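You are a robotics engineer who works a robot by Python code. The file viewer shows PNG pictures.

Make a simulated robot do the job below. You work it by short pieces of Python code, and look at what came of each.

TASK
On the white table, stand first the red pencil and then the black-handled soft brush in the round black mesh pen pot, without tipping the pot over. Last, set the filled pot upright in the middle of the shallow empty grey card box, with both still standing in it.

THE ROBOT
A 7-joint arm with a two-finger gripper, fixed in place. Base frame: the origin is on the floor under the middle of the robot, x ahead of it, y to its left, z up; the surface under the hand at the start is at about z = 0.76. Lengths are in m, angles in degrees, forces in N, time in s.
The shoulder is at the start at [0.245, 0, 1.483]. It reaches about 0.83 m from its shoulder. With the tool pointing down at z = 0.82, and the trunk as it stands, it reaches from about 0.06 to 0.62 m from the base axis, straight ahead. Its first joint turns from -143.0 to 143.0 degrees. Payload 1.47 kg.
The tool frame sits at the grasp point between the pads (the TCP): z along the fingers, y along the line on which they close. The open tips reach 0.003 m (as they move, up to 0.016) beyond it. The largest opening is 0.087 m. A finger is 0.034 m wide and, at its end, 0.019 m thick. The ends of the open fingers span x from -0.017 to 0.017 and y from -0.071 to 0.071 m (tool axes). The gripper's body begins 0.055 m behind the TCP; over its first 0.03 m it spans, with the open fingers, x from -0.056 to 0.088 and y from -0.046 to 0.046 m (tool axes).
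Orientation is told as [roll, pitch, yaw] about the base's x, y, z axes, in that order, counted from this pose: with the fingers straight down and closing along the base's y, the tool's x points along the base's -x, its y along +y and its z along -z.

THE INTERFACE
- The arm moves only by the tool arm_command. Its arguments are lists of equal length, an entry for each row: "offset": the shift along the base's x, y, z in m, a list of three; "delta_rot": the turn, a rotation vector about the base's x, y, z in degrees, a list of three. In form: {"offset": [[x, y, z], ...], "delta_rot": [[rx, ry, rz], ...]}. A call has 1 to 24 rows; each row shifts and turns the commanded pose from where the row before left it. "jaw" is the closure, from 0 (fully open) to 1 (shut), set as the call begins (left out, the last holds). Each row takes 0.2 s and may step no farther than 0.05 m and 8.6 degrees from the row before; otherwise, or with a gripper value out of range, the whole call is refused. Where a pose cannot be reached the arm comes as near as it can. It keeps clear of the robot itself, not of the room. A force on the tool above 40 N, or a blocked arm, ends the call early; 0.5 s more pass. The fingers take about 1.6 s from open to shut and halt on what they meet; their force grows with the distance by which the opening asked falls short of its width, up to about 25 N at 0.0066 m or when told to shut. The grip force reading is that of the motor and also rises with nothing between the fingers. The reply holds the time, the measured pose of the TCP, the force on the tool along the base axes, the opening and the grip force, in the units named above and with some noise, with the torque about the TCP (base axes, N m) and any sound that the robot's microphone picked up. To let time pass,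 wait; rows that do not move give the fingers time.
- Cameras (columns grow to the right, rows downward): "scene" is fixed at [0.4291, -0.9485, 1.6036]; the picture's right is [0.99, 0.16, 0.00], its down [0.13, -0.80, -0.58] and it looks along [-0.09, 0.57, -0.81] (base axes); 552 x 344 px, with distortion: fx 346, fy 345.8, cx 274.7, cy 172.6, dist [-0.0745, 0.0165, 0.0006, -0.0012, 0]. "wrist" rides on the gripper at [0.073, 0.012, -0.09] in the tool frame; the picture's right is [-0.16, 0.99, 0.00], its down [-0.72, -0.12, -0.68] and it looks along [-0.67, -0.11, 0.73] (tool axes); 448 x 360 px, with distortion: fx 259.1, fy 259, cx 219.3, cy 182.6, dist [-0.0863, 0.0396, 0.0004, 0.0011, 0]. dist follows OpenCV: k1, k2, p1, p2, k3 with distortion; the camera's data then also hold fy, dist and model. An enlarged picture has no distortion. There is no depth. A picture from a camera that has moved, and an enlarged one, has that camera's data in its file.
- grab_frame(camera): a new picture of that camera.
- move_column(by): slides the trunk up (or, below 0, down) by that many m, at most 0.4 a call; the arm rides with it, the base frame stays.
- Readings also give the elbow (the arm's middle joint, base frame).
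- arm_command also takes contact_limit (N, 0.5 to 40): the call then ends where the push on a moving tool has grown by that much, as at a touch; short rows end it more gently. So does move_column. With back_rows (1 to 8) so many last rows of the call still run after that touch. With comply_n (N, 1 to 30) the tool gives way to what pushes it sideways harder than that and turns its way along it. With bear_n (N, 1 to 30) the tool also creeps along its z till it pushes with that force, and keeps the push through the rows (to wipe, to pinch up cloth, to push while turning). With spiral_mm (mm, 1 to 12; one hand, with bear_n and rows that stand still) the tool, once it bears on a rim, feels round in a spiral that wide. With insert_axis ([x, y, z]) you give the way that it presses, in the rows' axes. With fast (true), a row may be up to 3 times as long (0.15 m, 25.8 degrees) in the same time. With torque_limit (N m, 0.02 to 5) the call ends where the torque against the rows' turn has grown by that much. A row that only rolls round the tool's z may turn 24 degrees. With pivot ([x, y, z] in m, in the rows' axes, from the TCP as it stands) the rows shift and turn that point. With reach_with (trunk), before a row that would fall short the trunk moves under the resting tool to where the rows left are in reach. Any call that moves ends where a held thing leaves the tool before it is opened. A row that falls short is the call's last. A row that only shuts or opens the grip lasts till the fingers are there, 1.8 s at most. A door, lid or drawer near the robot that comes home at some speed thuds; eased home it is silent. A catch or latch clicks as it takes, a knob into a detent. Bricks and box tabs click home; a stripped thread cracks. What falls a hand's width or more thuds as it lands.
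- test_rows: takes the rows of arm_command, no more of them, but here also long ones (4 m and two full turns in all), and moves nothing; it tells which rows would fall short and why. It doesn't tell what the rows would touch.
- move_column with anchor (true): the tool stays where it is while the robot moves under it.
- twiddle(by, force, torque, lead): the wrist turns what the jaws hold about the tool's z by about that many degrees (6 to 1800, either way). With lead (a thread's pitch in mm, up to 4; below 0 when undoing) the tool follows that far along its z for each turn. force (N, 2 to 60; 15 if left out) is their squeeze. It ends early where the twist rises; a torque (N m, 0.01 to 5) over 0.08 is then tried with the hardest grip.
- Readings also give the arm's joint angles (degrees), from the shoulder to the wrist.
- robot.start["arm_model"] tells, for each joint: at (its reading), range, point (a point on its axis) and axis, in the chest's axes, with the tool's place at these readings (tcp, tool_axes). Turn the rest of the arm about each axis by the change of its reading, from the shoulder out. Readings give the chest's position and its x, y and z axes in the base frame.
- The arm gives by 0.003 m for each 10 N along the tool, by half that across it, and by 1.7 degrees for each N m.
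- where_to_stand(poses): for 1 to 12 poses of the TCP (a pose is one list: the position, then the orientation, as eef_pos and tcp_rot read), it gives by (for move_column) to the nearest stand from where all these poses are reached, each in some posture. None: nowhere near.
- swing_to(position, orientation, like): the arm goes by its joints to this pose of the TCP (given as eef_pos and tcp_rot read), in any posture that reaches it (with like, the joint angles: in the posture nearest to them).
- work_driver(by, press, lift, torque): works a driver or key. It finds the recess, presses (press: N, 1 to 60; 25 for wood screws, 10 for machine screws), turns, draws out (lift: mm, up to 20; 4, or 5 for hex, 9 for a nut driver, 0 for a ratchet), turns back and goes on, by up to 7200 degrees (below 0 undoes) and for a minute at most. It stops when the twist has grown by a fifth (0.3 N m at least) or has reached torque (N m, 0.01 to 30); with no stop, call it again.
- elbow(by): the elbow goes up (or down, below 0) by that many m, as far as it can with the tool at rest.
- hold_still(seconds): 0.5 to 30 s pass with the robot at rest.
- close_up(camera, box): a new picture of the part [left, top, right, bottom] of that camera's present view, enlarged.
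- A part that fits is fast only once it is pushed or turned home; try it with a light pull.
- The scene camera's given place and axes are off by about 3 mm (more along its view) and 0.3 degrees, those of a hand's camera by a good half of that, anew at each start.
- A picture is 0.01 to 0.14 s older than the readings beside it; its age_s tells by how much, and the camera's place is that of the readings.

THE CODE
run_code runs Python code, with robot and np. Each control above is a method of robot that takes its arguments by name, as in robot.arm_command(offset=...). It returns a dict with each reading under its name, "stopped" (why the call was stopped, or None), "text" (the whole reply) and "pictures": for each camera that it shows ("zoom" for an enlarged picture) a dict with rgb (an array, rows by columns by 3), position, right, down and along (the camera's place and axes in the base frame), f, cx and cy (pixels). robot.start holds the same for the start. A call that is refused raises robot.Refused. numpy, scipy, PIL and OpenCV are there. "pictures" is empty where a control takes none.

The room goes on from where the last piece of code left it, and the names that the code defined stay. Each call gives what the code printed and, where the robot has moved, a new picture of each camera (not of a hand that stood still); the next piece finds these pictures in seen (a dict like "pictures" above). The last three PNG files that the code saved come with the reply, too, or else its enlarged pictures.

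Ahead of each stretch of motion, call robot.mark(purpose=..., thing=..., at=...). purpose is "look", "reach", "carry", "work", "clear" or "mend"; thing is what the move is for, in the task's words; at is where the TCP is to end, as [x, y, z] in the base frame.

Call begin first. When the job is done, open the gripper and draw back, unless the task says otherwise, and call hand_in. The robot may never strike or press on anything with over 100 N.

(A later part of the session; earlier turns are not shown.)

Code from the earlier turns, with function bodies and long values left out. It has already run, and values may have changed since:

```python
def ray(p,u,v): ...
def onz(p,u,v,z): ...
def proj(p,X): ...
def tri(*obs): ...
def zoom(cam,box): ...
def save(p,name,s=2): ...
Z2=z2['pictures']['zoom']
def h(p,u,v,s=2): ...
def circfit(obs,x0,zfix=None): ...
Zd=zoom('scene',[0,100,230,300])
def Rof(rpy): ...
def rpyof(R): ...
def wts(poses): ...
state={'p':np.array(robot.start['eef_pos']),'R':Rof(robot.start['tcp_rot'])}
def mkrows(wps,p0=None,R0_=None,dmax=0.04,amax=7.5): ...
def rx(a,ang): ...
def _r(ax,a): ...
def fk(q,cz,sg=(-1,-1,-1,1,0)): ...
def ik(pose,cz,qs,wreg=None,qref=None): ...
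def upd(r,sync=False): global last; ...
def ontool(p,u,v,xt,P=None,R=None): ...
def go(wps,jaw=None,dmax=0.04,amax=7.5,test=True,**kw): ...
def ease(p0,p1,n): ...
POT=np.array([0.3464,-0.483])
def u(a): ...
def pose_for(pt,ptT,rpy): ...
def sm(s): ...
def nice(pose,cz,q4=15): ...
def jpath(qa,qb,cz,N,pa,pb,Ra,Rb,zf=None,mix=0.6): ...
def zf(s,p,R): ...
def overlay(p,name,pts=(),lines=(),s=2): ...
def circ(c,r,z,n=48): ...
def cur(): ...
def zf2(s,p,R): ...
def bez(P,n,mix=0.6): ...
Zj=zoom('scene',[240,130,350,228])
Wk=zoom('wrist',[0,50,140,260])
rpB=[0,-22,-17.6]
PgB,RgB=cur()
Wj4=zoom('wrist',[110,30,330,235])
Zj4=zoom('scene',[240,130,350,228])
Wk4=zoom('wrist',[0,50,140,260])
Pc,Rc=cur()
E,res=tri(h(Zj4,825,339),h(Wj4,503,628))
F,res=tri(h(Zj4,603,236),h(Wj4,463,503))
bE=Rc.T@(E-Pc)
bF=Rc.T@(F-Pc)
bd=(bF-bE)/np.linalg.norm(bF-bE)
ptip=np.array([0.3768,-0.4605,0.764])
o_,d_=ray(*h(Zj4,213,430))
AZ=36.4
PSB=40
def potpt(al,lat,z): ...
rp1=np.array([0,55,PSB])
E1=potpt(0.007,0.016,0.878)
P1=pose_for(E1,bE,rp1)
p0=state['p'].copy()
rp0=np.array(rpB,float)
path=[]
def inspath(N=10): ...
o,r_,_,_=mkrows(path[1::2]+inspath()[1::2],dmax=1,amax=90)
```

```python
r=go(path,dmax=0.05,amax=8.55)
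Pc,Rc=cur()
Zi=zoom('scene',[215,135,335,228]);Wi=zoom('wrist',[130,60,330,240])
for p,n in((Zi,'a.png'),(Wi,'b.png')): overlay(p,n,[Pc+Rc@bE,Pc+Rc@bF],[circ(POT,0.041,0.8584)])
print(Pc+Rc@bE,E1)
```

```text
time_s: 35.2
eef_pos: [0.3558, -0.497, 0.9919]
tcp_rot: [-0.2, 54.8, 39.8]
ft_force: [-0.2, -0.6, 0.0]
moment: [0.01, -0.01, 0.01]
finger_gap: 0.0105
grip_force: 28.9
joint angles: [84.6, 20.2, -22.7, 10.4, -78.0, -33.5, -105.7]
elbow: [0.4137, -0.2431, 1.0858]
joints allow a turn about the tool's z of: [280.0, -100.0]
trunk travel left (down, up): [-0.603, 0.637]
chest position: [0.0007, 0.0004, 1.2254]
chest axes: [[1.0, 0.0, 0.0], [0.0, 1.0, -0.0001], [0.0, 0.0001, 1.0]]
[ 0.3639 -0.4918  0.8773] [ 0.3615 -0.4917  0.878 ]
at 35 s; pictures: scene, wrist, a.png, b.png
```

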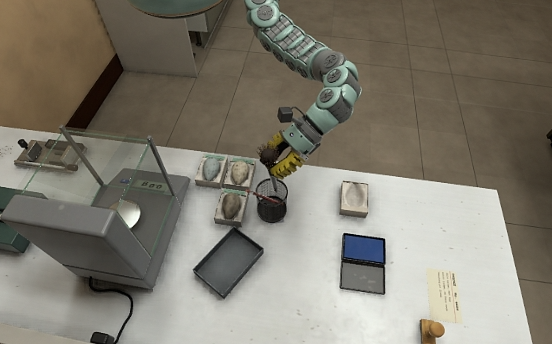

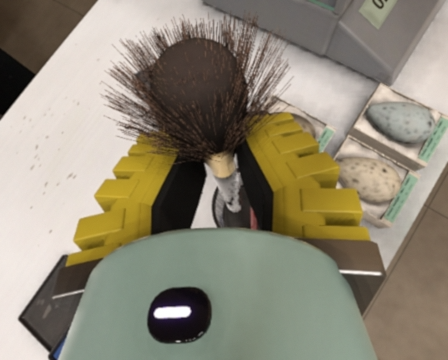

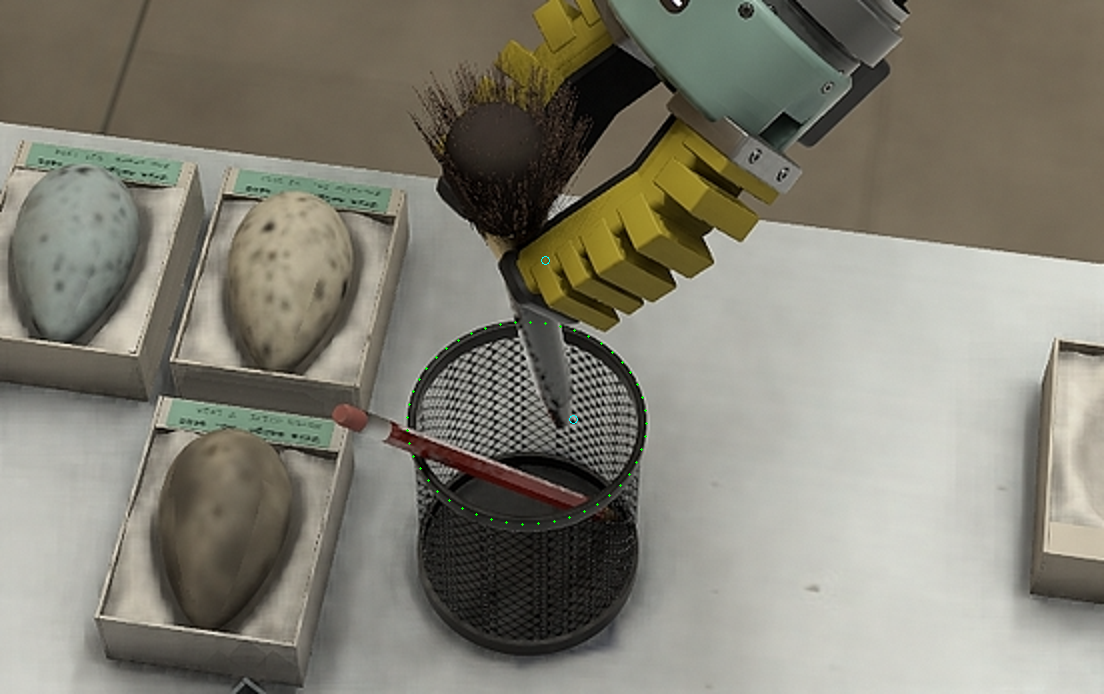

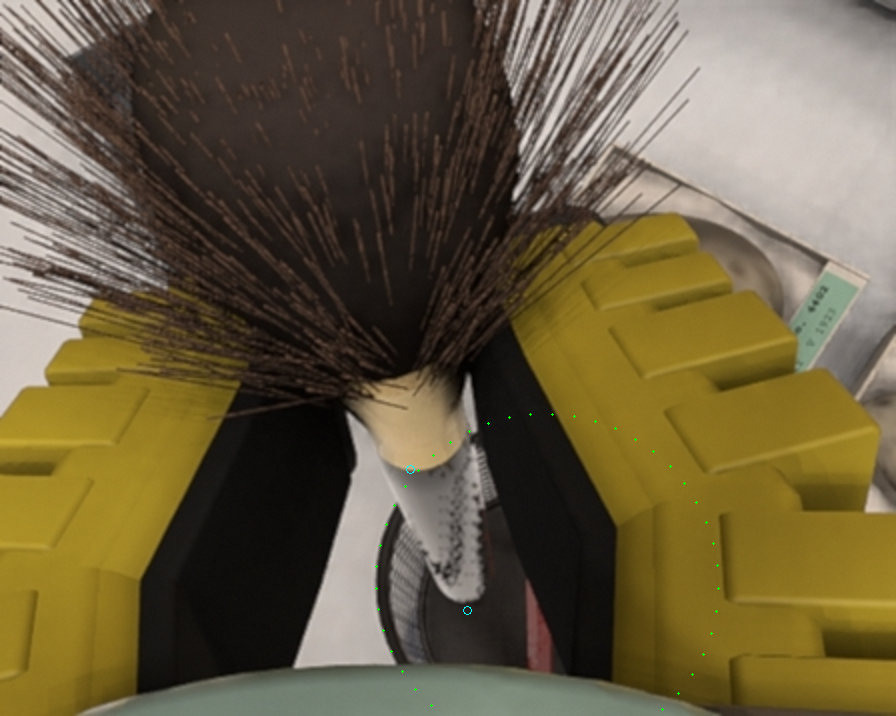

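```python
E,res=tri(h(Zi,564,424),h(Wi,466,588));print(E,res,Rc.T@(E-Pc))
bE0=bE.copy();bE=0.5*(bE+Rc.T@(E-Pc));print(bE)
pth=inspath(11);print(pth[-1])
r=go(pth+[pth[-1]])
Pc,Rc=cur();print(Pc+Rc@bE)
Zi=zoom('scene',[225,150,325,228]);Wi=zoom('wrist',[130,60,330,240])
for p,n in((Zi,'a.png'),(Wi,'b.png')): overlay(p,n,[Pc+Rc@bE,Pc+Rc@bF],[circ(POT,0.041,0.8584)])
```

```text
[ 0.3605 -0.4947  0.8781] [0.0005352239253507518, 0.0005352239253507176] [-0.0959 -0.0011  0.0614]
[-0.0975 -0.001   0.0599]
(array([ 0.3582, -0.4935,  0.8832]), [0, 47.0, 40])
time_s: 38.1
eef_pos: [0.3599, -0.4931, 0.8822]
tcp_rot: [-0.2, 47.2, 39.9]
ft_force: [0.1, -0.2, -0.5]
moment: [-0.01, -0.02, -0.01]
finger_gap: 0.0105
grip_force: 28.8
joint angles: [81.6, 19.8, -16.9, 6.6, -63.7, -29.7, -91.3]
elbow: [0.3978, -0.253, 1.0477]
joints allow a turn about the tool's z of: [270.0, -110.0]
trunk travel left (down, up): [-0.603, 0.637]
chest position: [0.0007, 0.0003, 1.2254]
chest axes: [[1.0, 0.0, 0.0], [0.0, 1.0, -0.0001], [0.0, 0.0001, 1.0]]
[ 0.3778 -0.4797  0.77  ]
at 38 s; pictures: scene, wrist, a.png, b.png
```

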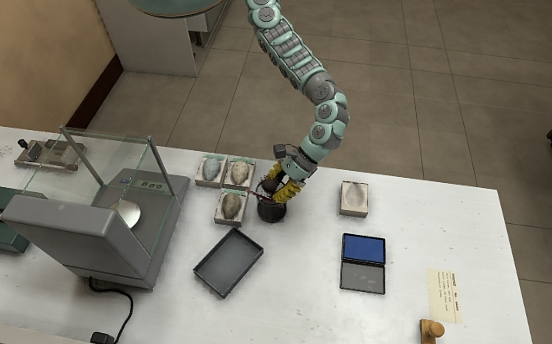

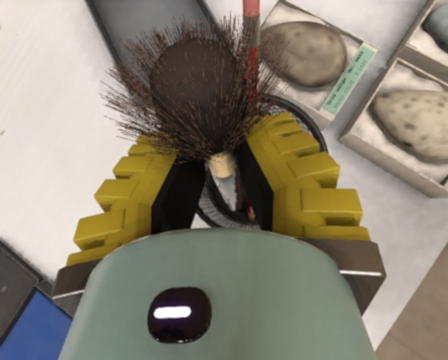

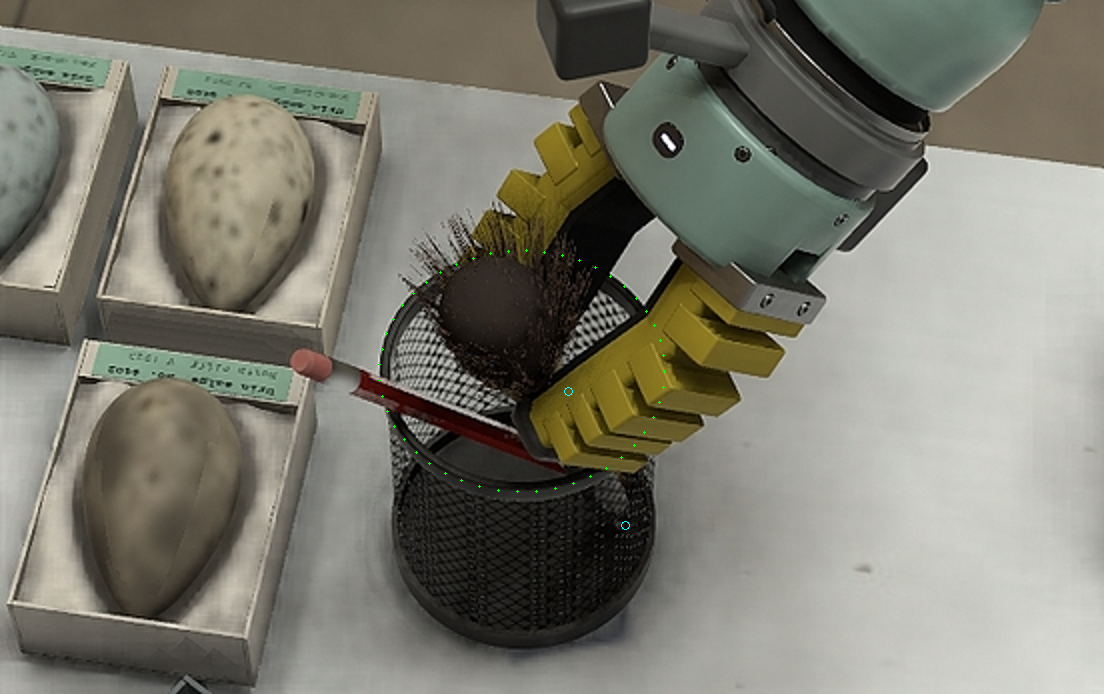

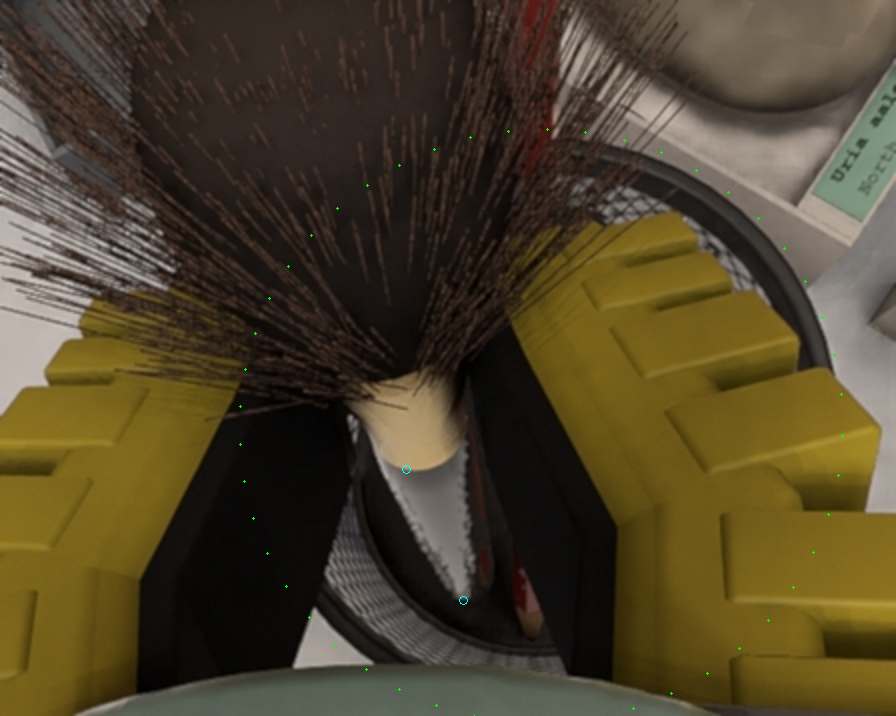

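```python
robot.mark(purpose='clear',thing='black-handled soft brush',at=[0.385,-0.465,0.915])
r=upd(robot.arm_command(offset=[[0,0,0]]*6,delta_rot=[[0,0,0]]*6,jaw=0.6))
Zi=zoom('scene',[225,150,325,228]);Wi=zoom('wrist',[100,0,350,240])
for p,n in((Zi,'a.png'),(Wi,'b.png')): overlay(p,n,[],[circ(POT,0.041,0.8584)])
```

```text
time_s: 39.8
eef_pos: [0.3598, -0.493, 0.8822]
tcp_rot: [0.0, 47.1, 39.8]
ft_force: [-0.1, 0.0, 0.2]
mean force: [0.06, -0.1, -0.25]
moment: [0.02, 0.0, 0.01]
finger_gap: 0.0363
grip_force: 4.2
joint angles: [81.6, 19.8, -16.9, 6.6, -63.6, -29.7, -91.3]
elbow: [0.3978, -0.253, 1.0477]
joints allow a turn about the tool's z of: [270.0, -110.0]
trunk travel left (down, up): [-0.603, 0.637]
chest position: [0.0007, 0.0004, 1.2254]
chest axes: [[1.0, 0.0, 0.0], [0.0, 1.0, 0.0], [0.0, 0.0, 1.0]]
at 40 s; pictures: scene, wrist, a.png, b.png
```

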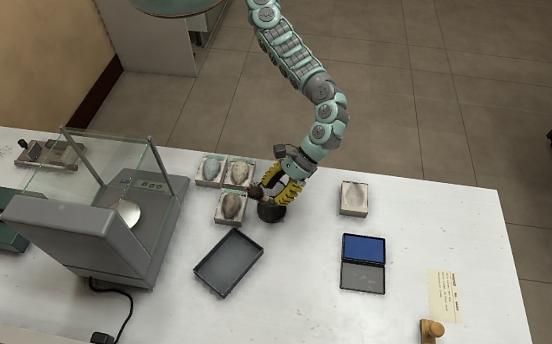

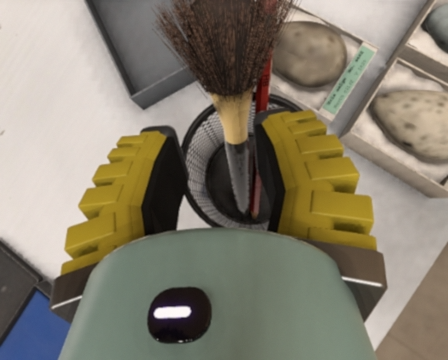

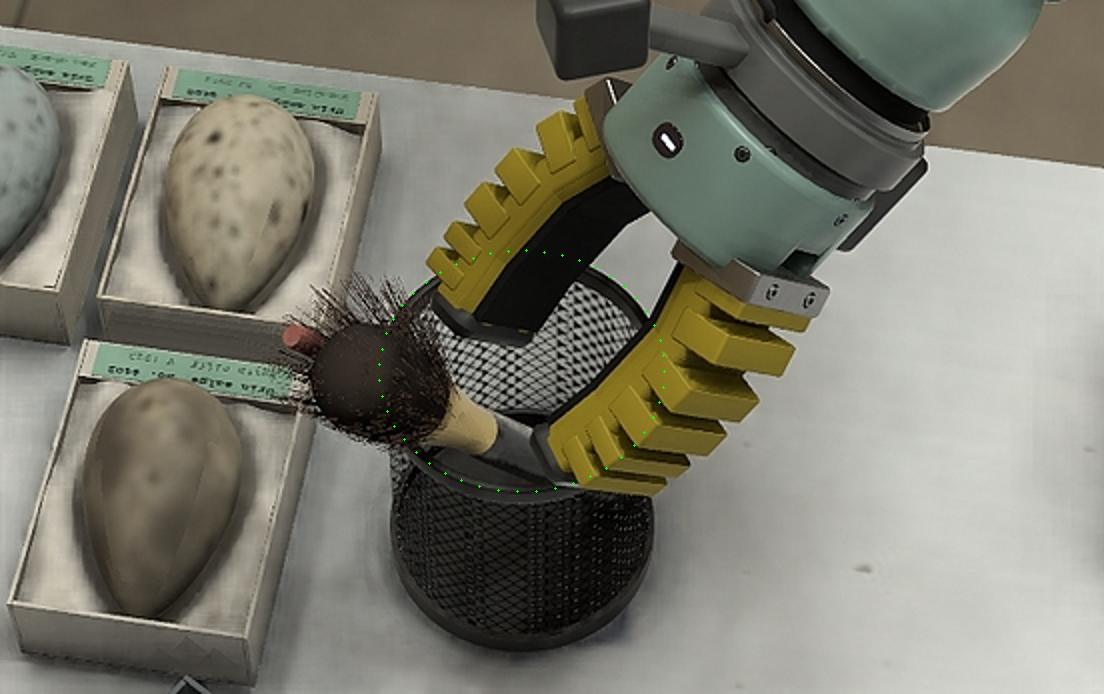

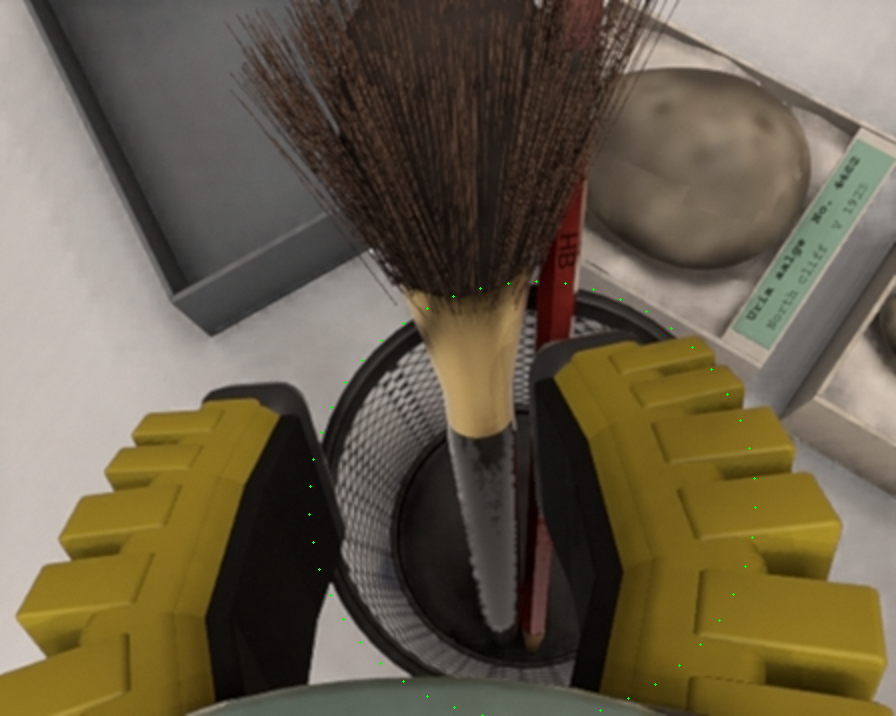

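```python
rim2=[h(Zi,*a) for a in[(322,490),(411,319),(600,292),(680,340),(345,590),(400,660)]]
rim2=[h(Wi,*a) for a in[(322,490),(411,319),(600,292),(670,335),(345,590),(400,665)]]+[h(Zi,*a) for a in[(517,492),(440,472),(612,272),(420,287)]]
print(circfit(rim2,[.346,-.483,.858,.041]))
BOX=np.array([0.2666,-0.6514])
print('box again',tri((Z2,361,138),h(Wi,175,298)),tri(h(Zd,951,503),h(Wi,175,298)))
for tau in (62,68):
 for psi in (70,80):
  for cz in (1.2254,1.17,1.12,1.07,1.02):
    s=f'{tau} {psi} {cz}: '
    for n,p in (('pre',[0.3464+0.06*u(psi)[0],-0.483+0.06*u(psi)[1],0.86]),('GP',[0.347,-0.480,0.833]),('GLh',[0.267,-0.648,0.88]),('GL',[0.267,-0.648,0.835])):
        q,e,a=nice([*p,0,tau,psi],cz);pts=fk(q,cz)[2]
        s+=f'| {n} {np.round(q).astype(int).tolist()} e{e*1000:.0f} z{pts[:13,2].min():.2f} '
    print(s)
```

```text
(array([ 0.3455, -0.4816,  0.8566,  0.041 ]), np.float64(0.0017807021756209157))
box again (array([ 0.3449, -0.6094,  0.788 ]), [0.0008731642906845841, 0.0008731642906844848]) (array([ 0.3448, -0.6094,  0.788 ]), [0.0008607141311230892, 0.00086071413112314])
62 70 1.2254: | pre [49, 4, 0, 24, -52, -25, -120] e0 z0.93 | GP [58, 7, 1, 18, -53, -20, -115] e0 z0.92 | GLh [81, 24, -1, -2, -78, -9, -89] e16 z0.97 | GL [81, 22, -1, -2, -87, -8, -79] e34 z0.94 
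62 70 1.17: | pre [48, 5, 0, 27, -51, -28, -131] e0 z0.89 | GP [58, 7, 0, 22, -47, -23, -128] e0 z0.89 | GLh [78, 24, 0, 1, -58, -11, -111] e0 z0.97 | GL [80, 24, -1, -2, -75, -9, -91] e12 z0.93 
62 70 1.12: | pre [48, 6, 0, 29, -51, -31, -141] e0 z0.85 | GP [57, 8, 0, 25, -45, -26, -138] e0 z0.85 | GLh [78, 23, 0, 7, -39, -16, -134] e0 z0.97 | GL [78, 24, 0, 2, -53, -12, -116] e0 z0.92 
62 70 1.07: | pre [47, 8, 0, 31, -52, -33, -150] e0 z0.82 | GP [57, 9, 0, 27, -44, -29, -146] e0 z0.82 | GLh [78, 23, 0, 10, -34, -19, -143] e0 z0.94 | GL [78, 23, 0, 8, -39, -16, -136] e0 z0.92 
62 70 1.02: | pre [46, 11, 1, 31, -55, -36, -159] e0 z0.79 | GP [57, 11, 0, 28, -45, -32, -153] e0 z0.79 | GLh [78, 25, 0, 11, -31, -21, -148] e0 z0.90 | GL [78, 23, 0, 10, -34, -19, -144] e0 z0.89 
62 80 1.2254: | pre [55, 1, 0, 26, -43, -22, -133] e0 z0.92 | GP [63, 5, 0, 20, -43, -17, -129] e0 z0.92 | GLh [84, 24, -1, -2, -78, -5, -94] e7 z0.97 | GL [84, 22, 0, -2, -96, -4, -76] e27 z0.93 
62 80 1.17: | pre [55, 2, 0, 30, -40, -26, -144] e0 z0.88 | GP [63, 5, 0, 24, -36, -21, -141] e0 z0.88 | GLh [82, 21, 0, 7, -30, -11, -146] e0 z0.97 | GL [83, 24, -1, -2, -74, -5, -98] e3 z0.92 
62 80 1.12: | pre [54, 4, 0, 32, -39, -29, -152] e0 z0.84 | GP [63, 6, 0, 27, -34, -25, -149] e0 z0.85 | GLh [82, 20, 0, 11, -22, -15, -156] e0 z0.95 | GL [82, 21, 0, 7, -28, -11, -147] e0 z0.92 
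62 80 1.07: | pre [53, 6, 0, 34, -40, -33, -160] e0 z0.81 | GP [62, 8, 0, 29, -33, -28, -156] e0 z0.81 | GLh [82, 21, 0, 13, -19, -18, -160] e0 z0.92 | GL [82, 21, 0, 11, -21, -15, -156] e0 z0.90 
62 80 1.02: | pre [52, 9, 0, 35, -42, -36, -168] e0 z0.78 | GP [62, 10, 0, 30, -33, -32, -162] e0 z0.78 | GLh [82, 23, 0, 13, -17, -21, -163] e0 z0.89 | GL [82, 22, 0, 13, -19, -19, -161] e0 z0.87 
68 70 1.2254: | pre [47, 4, 1, 23, -60, -23, -112] e0 z0.92 | GP [56, 7, 1, 17, -63, -19, -104] e0 z0.90 | GLh [80, 23, -1, -2, -95, -9, -72] e17 z0.96 | GL [81, 22, -1, -2, -104, -8, -62] e36 z0.93 
68 70 1.17: | pre [47, 4, 1, 26, -57, -26, -125] e0 z0.88 | GP [56, 7, 1, 21, -55, -21, -120] e0 z0.88 | GLh [77, 23, 0, 1, -72, -10, -98] e0 z0.95 | GL [80, 24, -1, -2, -93, -9, -74] e13 z0.91 
68 70 1.12: | pre [46, 5, 0, 29, -56, -29, -136] e0 z0.84 | GP [56, 7, 0, 24, -51, -24, -132] e0 z0.85 | GLh [77, 21, 0, 8, -48, -14, -127] e0 z0.95 | GL [77, 23, 0, 3, -67, -11, -104] e0 z0.90 
68 70 1.07: | pre [46, 7, 0, 30, -56, -31, -146] e0 z0.81 | GP [56, 8, 0, 27, -49, -27, -141] e0 z0.81 | GLh [77, 22, 0, 11, -40, -17, -139] e0 z0.92 | GL [77, 21, 0, 8, -46, -14, -129] e0 z0.90 
68 70 1.02: | pre [45, 9, 0, 31, -57, -33, -156] e0 z0.78 | GP [55, 10, 0, 28, -48, -29, -150] e0 z0.78 | GLh [77, 23, 0, 12, -36, -19, -146] e0 z0.89 | GL [77, 22, 0, 11, -39, -17, -140] e0 z0.87 
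68 80 1.2254: | pre [54, 1, 0, 25, -51, -19, -124] e0 z0.91 | GP [62, 5, 0, 19, -54, -15, -118] e0 z0.90 | GLh [83, 23, -1, -2, -110, -6, -63] e8 z0.95 | GL [84, 22, 0, -2, -123, -6, -49] e28 z0.92 
68 80 1.17: | pre [54, 1, 0, 29, -46, -23, -137] e0 z0.87 | GP [62, 5, 0, 24, -44, -18, -134] e0 z0.88 | GLh [82, 20, 0, 7, -41, -8, -135] e0 z0.95 | GL [83, 23, -1, -2, -106, -6, -67] e3 z0.91 
68 80 1.12: | pre [53, 2, 0, 32, -43, -26, -147] e0 z0.83 | GP [62, 5, 0, 27, -39, -22, -144] e0 z0.84 | GLh [82, 19, 0, 11, -27, -13, -151] e0 z0.94 | GL [82, 19, 0, 8, -39, -9, -137] e0 z0.90 
68 80 1.07: | pre [52, 4, 0, 34, -43, -30, -156] e0 z0.80 | GP [61, 6, 0, 29, -36, -25, -153] e0 z0.80 | GLh [82, 20, 0, 13, -22, -16, -158] e0 z0.90 | GL [82, 19, 0, 11, -27, -13, -152] e0 z0.89 
68 80 1.02: | pre [52, 7, 0, 35, -44, -33, -165] e0 z0.77 | GP [61, 9, 0, 30, -36, -29, -160] e0 z0.77 | GLh [82, 21, 0, 15, -20, -19, -162] e0 z0.87 | GL [82, 20, 0, 14, -22, -17, -158] e0 z0.85
at 40 s; pictures: none, as the robot has not moved
```

```python
POT=np.array([0.3457,-0.4825])
rpG=np.array([0,66,80.]);zG=Rof(rpG)[:,2]
GG=np.array([*(POT+0.003*u(80)),0.833])
PRE=GG-0.075*zG;print(GG,PRE)
robot.mark(purpose='reach',thing='pen pot',at=[float(a) for a in GG])
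p0=state['p'].copy();rp0=np.array([0,47,40.]);back=-state['R'][:,2];P1=PRE+[0,0,0.06]
path=[]
for s,p in bez([p0,p0+0.04*back,P1+[0.008,-0.025,0],P1],10,mix=0.5):
    path.append((p,rp0+(rpG-rp0)*s));print(p)
r=go(path,jaw=0.0)
if r and not r['stopped']:
    r=upd(robot.move_column(by=-0.06));state['p']=state['p']+np.array([0,0,-0.06])
    Pc,Rc=cur()
    Zi=zoom('scene',[225,150,325,228]);Wi=zoom('wrist',[80,0,380,240])
    for p,n in((Zi,'a.png'),(Wi,'b.png')): overlay(p,n,[],[circ(POT,0.041,0.857),circ(POT,0.041,0.761)])
```

```text
[ 0.3462 -0.4795  0.833 ] [ 0.3581 -0.4121  0.8635]
[ 0.362  -0.4896  0.8882]
[ 0.366  -0.4837  0.8946]
[ 0.3689 -0.4757  0.9015]
[ 0.3701 -0.4659  0.908 ]
[ 0.3695 -0.4551  0.9136]
[ 0.3676 -0.4439  0.9179]
[ 0.3649 -0.4334  0.9209]
[ 0.3621 -0.4242  0.9226]
[ 0.3597 -0.417   0.9233]
[ 0.3581 -0.4121  0.9235]
time_s: 42.3
eef_pos: [0.3575, -0.4112, 0.9221]
tcp_rot: [-1.1, 66.1, 79.2]
ft_force: [0.5, -0.6, 0.7]
moment: [-0.03, 0.0, -0.01]
finger_gap: 0.0875
grip_force: 0.0
joint angles: [71.8, -0.2, -31.7, 28.5, -75.5, -11.5, -168.5]
elbow: [0.4015, -0.0616, 0.9915]
joints allow a turn about the tool's z of: [340.0, -70.0]
trunk travel left (down, up): [-0.603, 0.637]
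chest position: [0.0008, 0.0004, 1.2253]
chest axes: [[1.0, 0.0, 0.0001], [0.0, 1.0, 0.0], [-0.0001, 0.0, 1.0]]
time_s: 43.6
eef_pos: [0.3589, -0.4112, 0.8629]
tcp_rot: [-1.2, 66.2, 79.1]
ft_force: [-0.1, 0.3, 0.6]
moment: [-0.01, -0.01, 0.0]
finger_gap: 0.0875
grip_force: 0.0
joint angles: [71.6, -0.1, -31.3, 28.4, -75.5, -11.6, -167.6]
elbow: [0.4018, -0.0568, 0.9306]
trunk travel left (down, up): [-0.543, 0.697]
chest position: [0.0009, 0.0005, 1.1675]
chest axes: [[1.0, 0.0, 0.0001], [0.0, 1.0, 0.0], [-0.0001, 0.0, 1.0]]
at 44 s; pictures: scene, wrist, a.png, b.png
```

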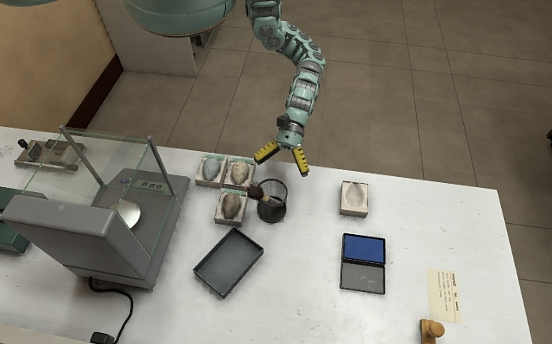

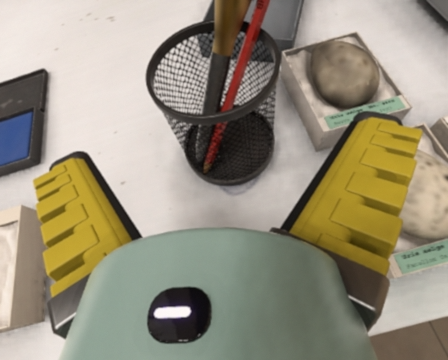

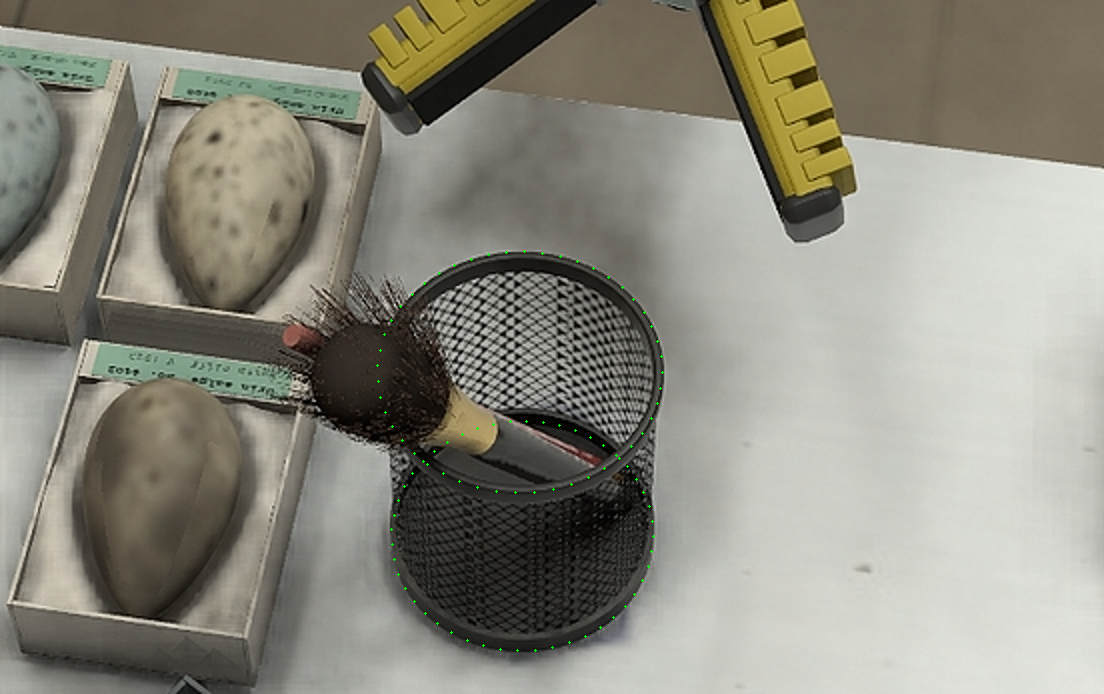

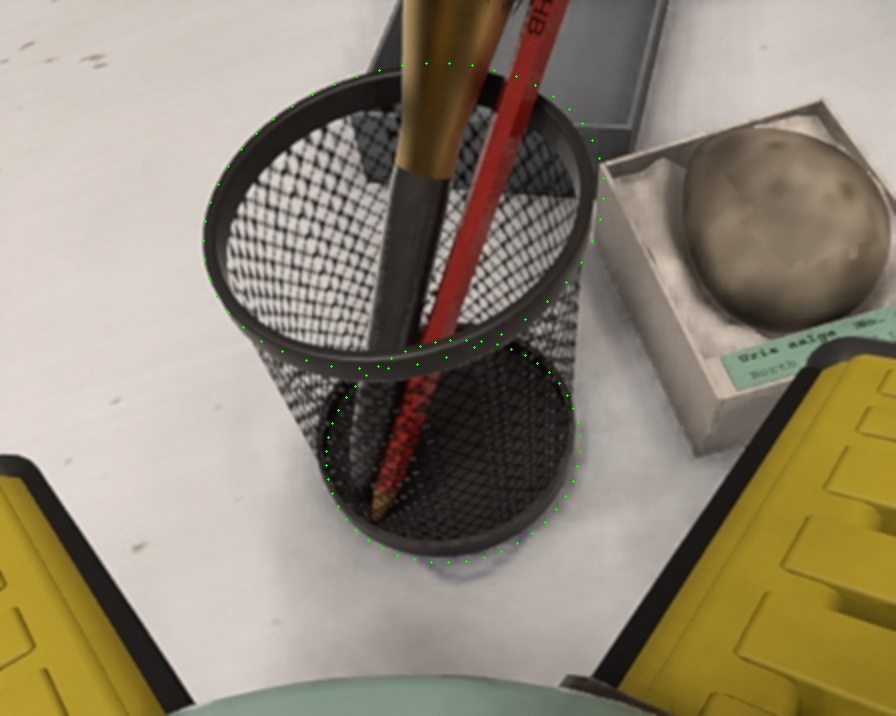

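```python
POT=np.array([0.3461,-0.4823]);GG=np.array([*(POT+0.003*u(80)),0.833])
GLh=np.array([*(BOX+0.003*u(80)),0.883])
w=[(p,rpG) for p in ease(state['p'],GG,6)]+[(p,rpG) for s,p in bez([GG,GG+[0,0,0.07],GLh+[0.04,0.03,0.0],GLh],12)]
o,r_,_,_=mkrows(w);print(len(o));print(robot.test_rows(offset=o,delta_rot=r_)['text'])
for dz in (0.02,0.035,0.05):
    o,r_,_,_=mkrows(w+[(GLh-[0,0,dz],rpG)]);print(dz,robot.test_rows(offset=o,delta_rot=r_)['text'])
q=np.array(last['joint angles'])
for p,rp in w:
    q,e,a=ik([*p,*rp],1.1675,q);pts=fk(q,1.1675)[2];k=pts[:13,2].argmin();print(p,q.round(0),round(e,4),pts[k])
```

```text
18
every row is in reach
0.02 every row is in reach
0.035 every row is in reach
0.05 would fall short: row 20 (row 20: the arm can't take that pose from this posture; short by 0.004 m and 0.0 degrees; the last pose is in reach with the trunk moved by -0.05 m; with reach_with the robot looks for a place from which the rows are in reach)
[ 0.3573 -0.4166  0.8615] [  74.    0.  -31.   28.  -76.  -12. -167.] 0.0 [ 0.3995 -0.0677  0.9299]
[ 0.3552 -0.4289  0.8559] [  77.    1.  -30.   27.  -74.  -12. -166.] 0.0 [ 0.3961 -0.0799  0.9254]
[ 0.3524 -0.4457  0.8483] [  82.    1.  -28.   25.  -73.  -11. -163.] 0.0 [ 0.3903 -0.0964  0.9195]
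[ 0.3495 -0.4625  0.8406] [  86.    2.  -27.   23.  -72.  -11. -160.] 0.0 [ 0.3832 -0.113   0.9139]
[ 0.3474 -0.4748  0.835 ] [  89.    3.  -25.   22.  -72.  -11. -157.] 0.0 [ 0.3763 -0.3107  0.9092]
[ 0.3466 -0.4793  0.833 ] [  90.    3.  -25.   21.  -72.  -11. -156.] 0.0 [ 0.3756 -0.3152  0.9072]
[ 0.3464 -0.4802  0.8419] [  90.    3.  -26.   22.  -71.  -12. -158.] 0.0 [ 0.3774 -0.1307  0.9143]
[ 0.3452 -0.4842  0.8532] [  90.    4.  -27.   22.  -70.  -12. -161.] 0.0 [ 0.379  -0.1351  0.9209]
[ 0.3425 -0.4932  0.8644] [  91.    5.  -27.   22.  -69.  -13. -163.] 0.0 [ 0.3781 -0.1447  0.9276]
[ 0.3377 -0.5082  0.8738] [  93.    6.  -27.   21.  -68.  -13. -164.] 0.0 [ 0.359  -0.1153  0.9326]
[ 0.3307 -0.5286  0.8805] [  97.    7.  -26.   20.  -66.  -14. -162.] 0.0 [ 0.3491 -0.136   0.9363]
[ 0.3219 -0.5526  0.8842] [ 100.    9.  -24.   18.  -63.  -14. -158.] 0.0 [ 0.334  -0.1601  0.9405]
[ 0.3116 -0.5777  0.8856] [ 102.   12.  -22.   15.  -60.  -14. -153.] 0.0 [ 0.3159 -0.185   0.9469]
[ 0.3007 -0.6011  0.8854] [ 102.   14.  -19.   13.  -57.  -13. -147.] 0.0 [ 0.3117 -0.2533  0.9549]
[ 0.29   -0.6205  0.8845] [ 101.   17.  -16.   11.  -54.  -12. -142.] 0.0 [ 0.319  -0.4564  0.9586]
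[ 0.2804 -0.6347  0.8836] [  99.   18.  -13.    9.  -52.  -11. -137.] 0.0 [ 0.3093 -0.4706  0.9578]
[ 0.2725 -0.6437  0.8831] [  97.   20.  -11.    7.  -51.  -10. -135.] 0.0 [ 0.3015 -0.4796  0.9573]
[ 0.2671 -0.6484  0.883 ] [  97.   20.  -10.    6.  -51.  -10. -133.] 0.0 [ 0.2961 -0.4843  0.9572]
at 44 s; pictures: scene, wrist
```

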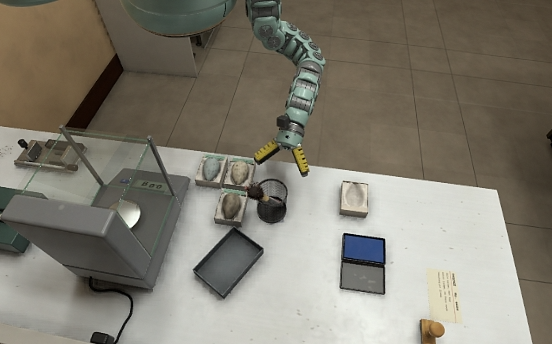

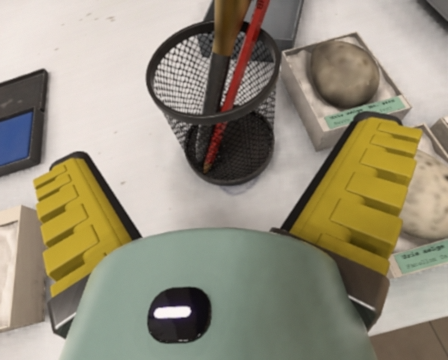

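```python
r=go([(p,rpG) for p in ease(state['p'],GG,8)]+[(GG,rpG)])
Pc,Rc=cur()
Zi=zoom('scene',[225,150,325,228]);Wi=zoom('wrist',[20,0,440,300])
for p,n in((Zi,'a.png'),(Wi,'b.png')): overlay(p,n,[],[circ(POT,0.041,0.857),circ(POT,0.041,0.761)])
```

```text
time_s: 45.5
eef_pos: [0.3455, -0.4795, 0.8328]
tcp_rot: [-1.2, 66.2, 79.1]
ft_force: [0.2, -0.6, -0.6]
moment: [0.03, -0.01, 0.02]
finger_gap: 0.0875
grip_force: 0.0
joint angles: [83.4, 3.9, -19.6, 22.6, -63.2, -13.0, -153.9]
elbow: [0.3645, -0.1286, 0.8971]
joints allow a turn about the tool's z of: [330.0, -70.0]
trunk travel left (down, up): [-0.543, 0.697]
chest position: [0.0008, 0.0005, 1.1679]
chest axes: [[1.0, 0.0, 0.0], [0.0, 1.0, 0.0], [0.0, 0.0, 1.0]]
at 46 s; pictures: scene, wrist, a.png, b.png
```

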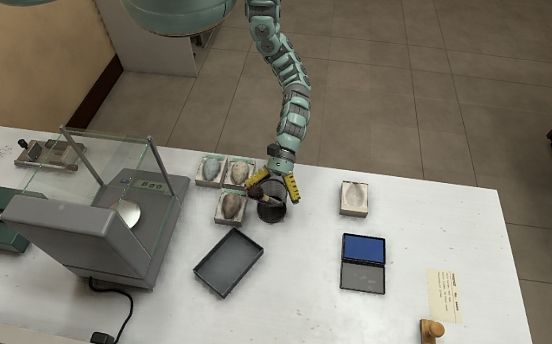

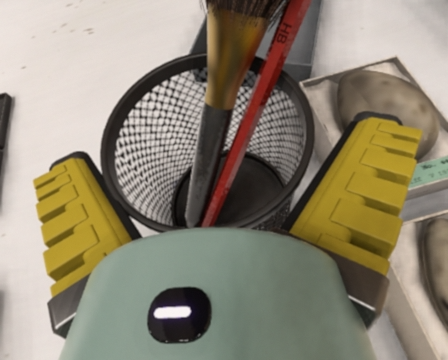

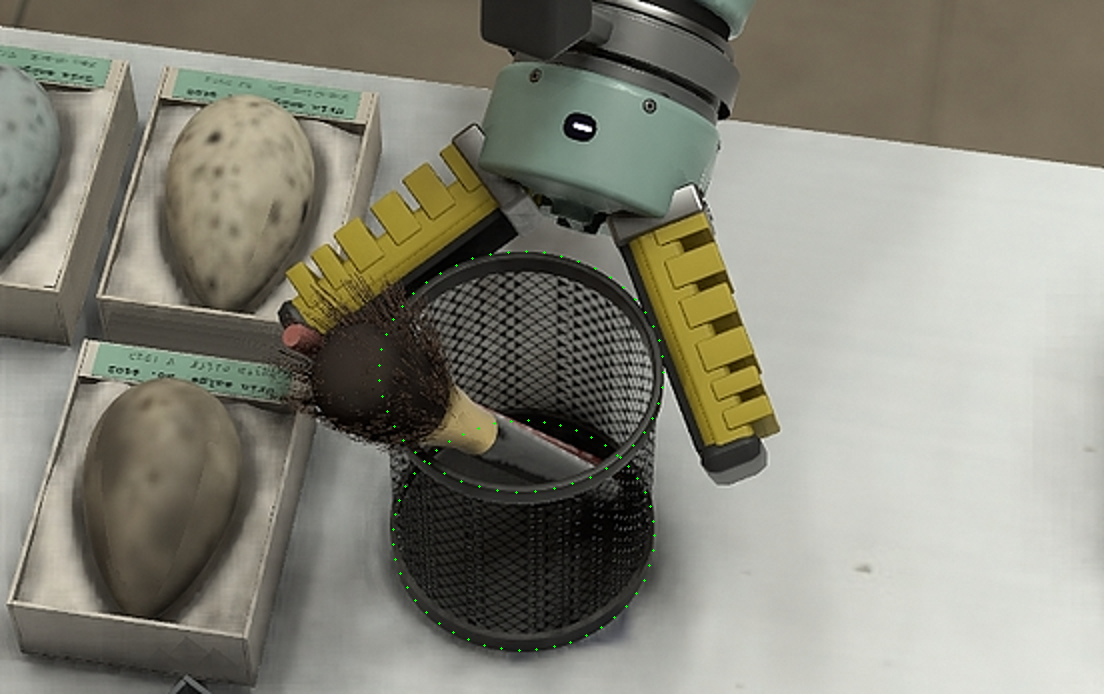

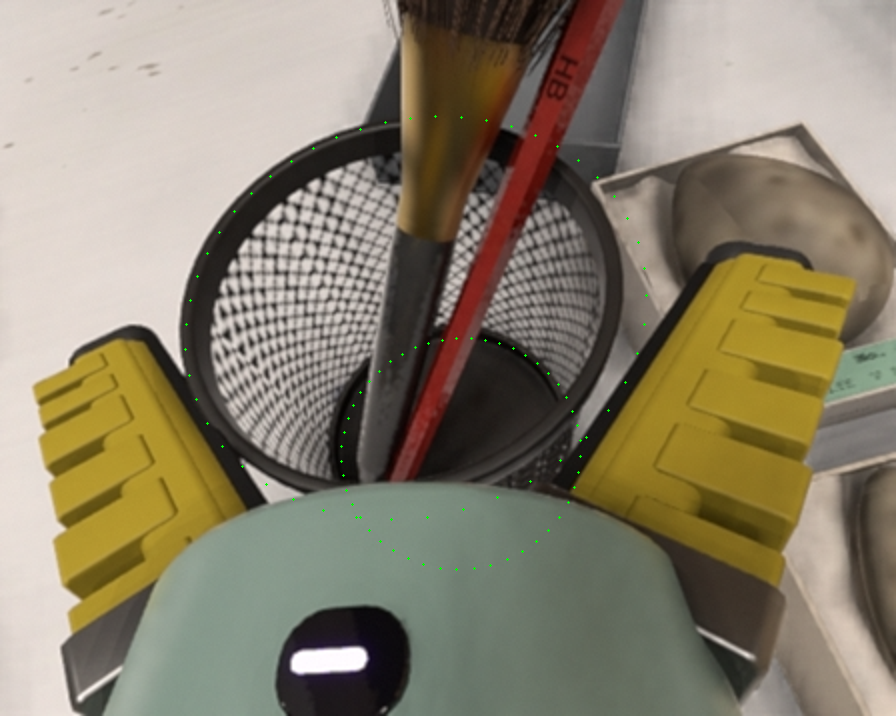

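```python
d=np.array([0.0015,-0.0008,0])
r=upd(robot.arm_command(offset=[d.tolist()]+[[0,0,0]]*5,delta_rot=[[0,0,0]]*6,jaw=0.4));state['p']=state['p']+d
Pc,Rc=cur()
Zi=zoom('scene',[225,150,325,228]);Wi=zoom('wrist',[20,0,440,300])
for p,n in((Zi,'a.png'),(Wi,'b.png')): overlay(p,n,[],[circ(POT,0.041,0.857),circ(POT,0.041,0.761)])
```

```text
time_s: 46.8
eef_pos: [0.3484, -0.4796, 0.8319]
tcp_rot: [-1.0, 66.0, 79.1]
ft_force: [0.7, 0.4, -0.2]
mean force: [0.03, 0.07, -0.02]
moment: [0.04, 0.02, 0.0]
finger_gap: 0.0777
grip_force: 21.4
joint angles: [83.2, 4.0, -19.6, 22.4, -63.8, -13.1, -153.0]
elbow: [0.3681, -0.1322, 0.8959]
joints allow a turn about the tool's z of: [330.0, -70.0]
trunk travel left (down, up): [-0.543, 0.697]
chest position: [0.0008, 0.0006, 1.1679]
chest axes: [[1.0, 0.0, -0.0001], [0.0, 1.0, 0.0001], [0.0001, -0.0001, 1.0]]
at 47 s; pictures: scene, wrist, a.png, b.png
```

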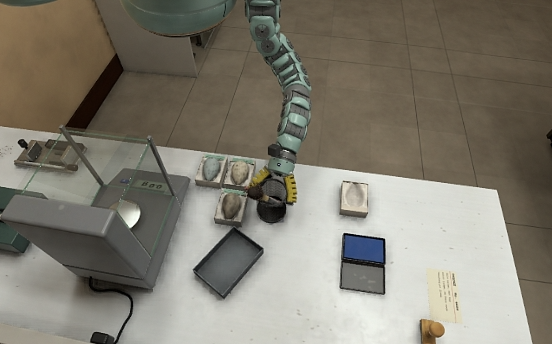

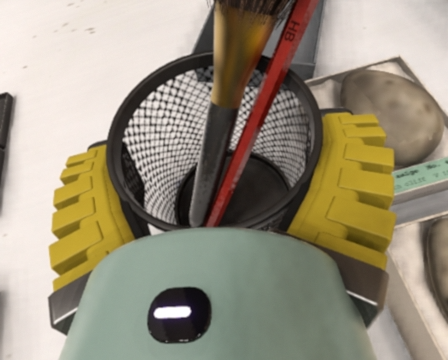

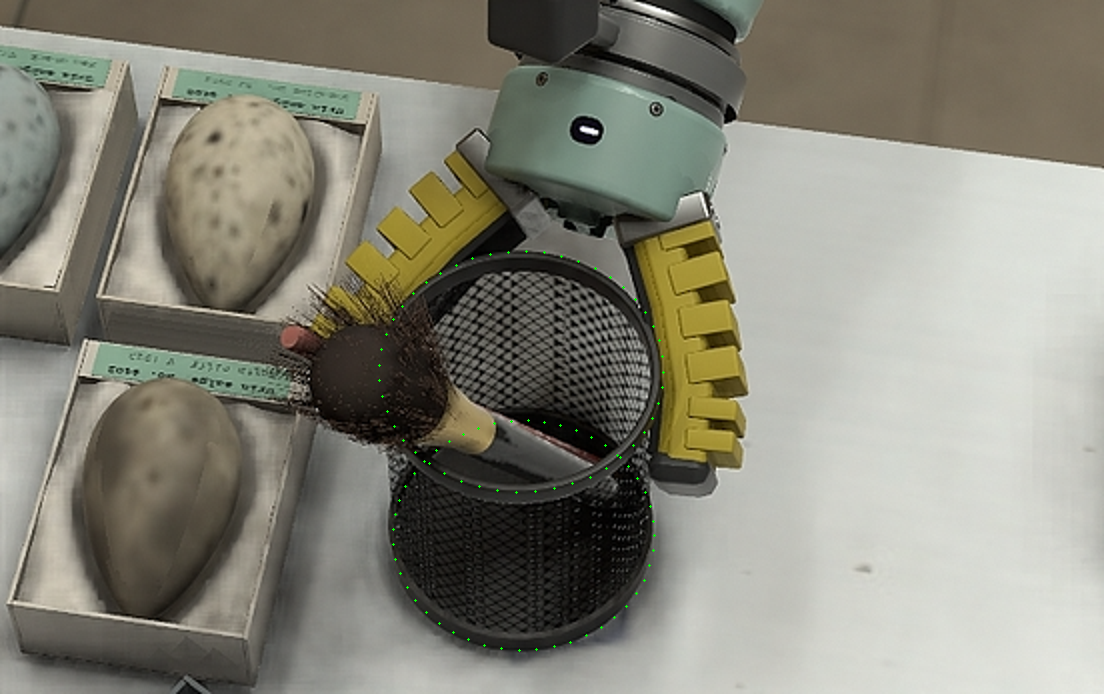

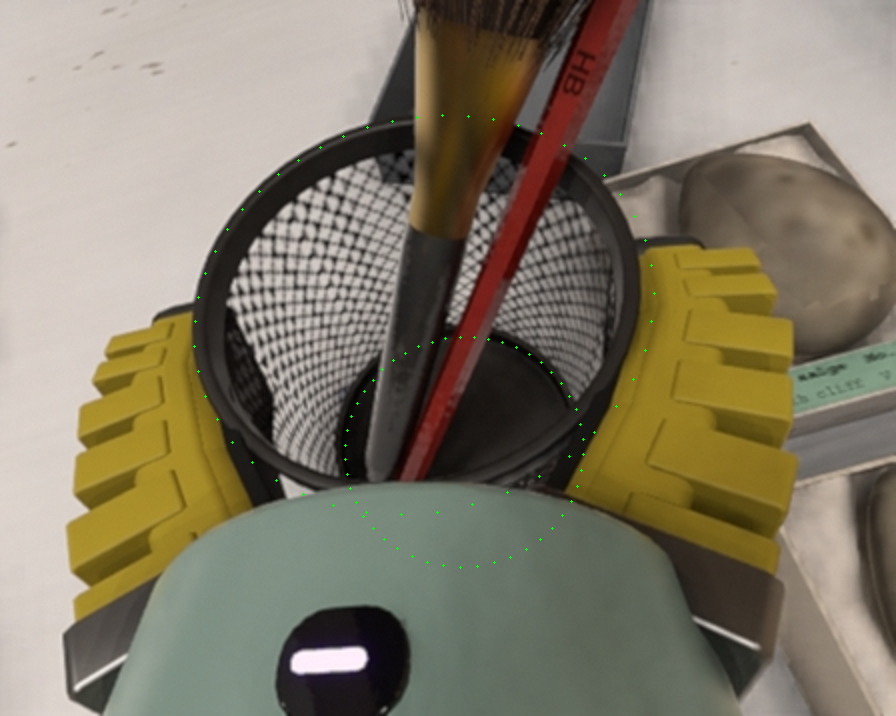

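```python
PgP,RgP=cur()
robot.mark(purpose='carry',thing='filled pen pot',at=[0.268,-0.648,0.835])
p0=state['p'].copy()
r=go([(p0+[0,0,z],rpG) for z in (0.004,0.011,0.019,0.025)])
Pc,Rc=cur()
def potmodel(Pc,Rc):
    f=lambda L:[Pc+Rc@(RgP.T@(np.array(X)-PgP)) for X in L]
    return [f(circ([0.3455,-0.4825],0.0405,0.857)),f(circ([0.3455,-0.4825],0.0405,0.761))]
Zi=zoom('scene',[225,150,325,228]);Wi=zoom('wrist',[20,0,440,300])
for p,n in((Zi,'a.png'),(Wi,'b.png')): overlay(p,n,[],potmodel(Pc,Rc))
```

```text
time_s: 48.0
eef_pos: [0.3477, -0.4795, 0.8575]
tcp_rot: [-1.0, 65.9, 79.1]
ft_force: [-0.3, -0.5, -1.1]
moment: [0.04, -0.04, -0.01]
finger_gap: 0.0779
grip_force: 21.1
joint angles: [80.8, 4.4, -20.3, 24.0, -61.3, -14.7, -159.0]
elbow: [0.3698, -0.1336, 0.9034]
joints allow a turn about the tool's z of: [330.0, -70.0]
trunk travel left (down, up): [-0.543, 0.697]
chest position: [0.0007, 0.0005, 1.1679]
chest axes: [[1.0, 0.0, -0.0001], [0.0, 1.0, 0.0], [0.0001, 0.0, 1.0]]
at 48 s; pictures: scene, wrist, a.png, b.png
```

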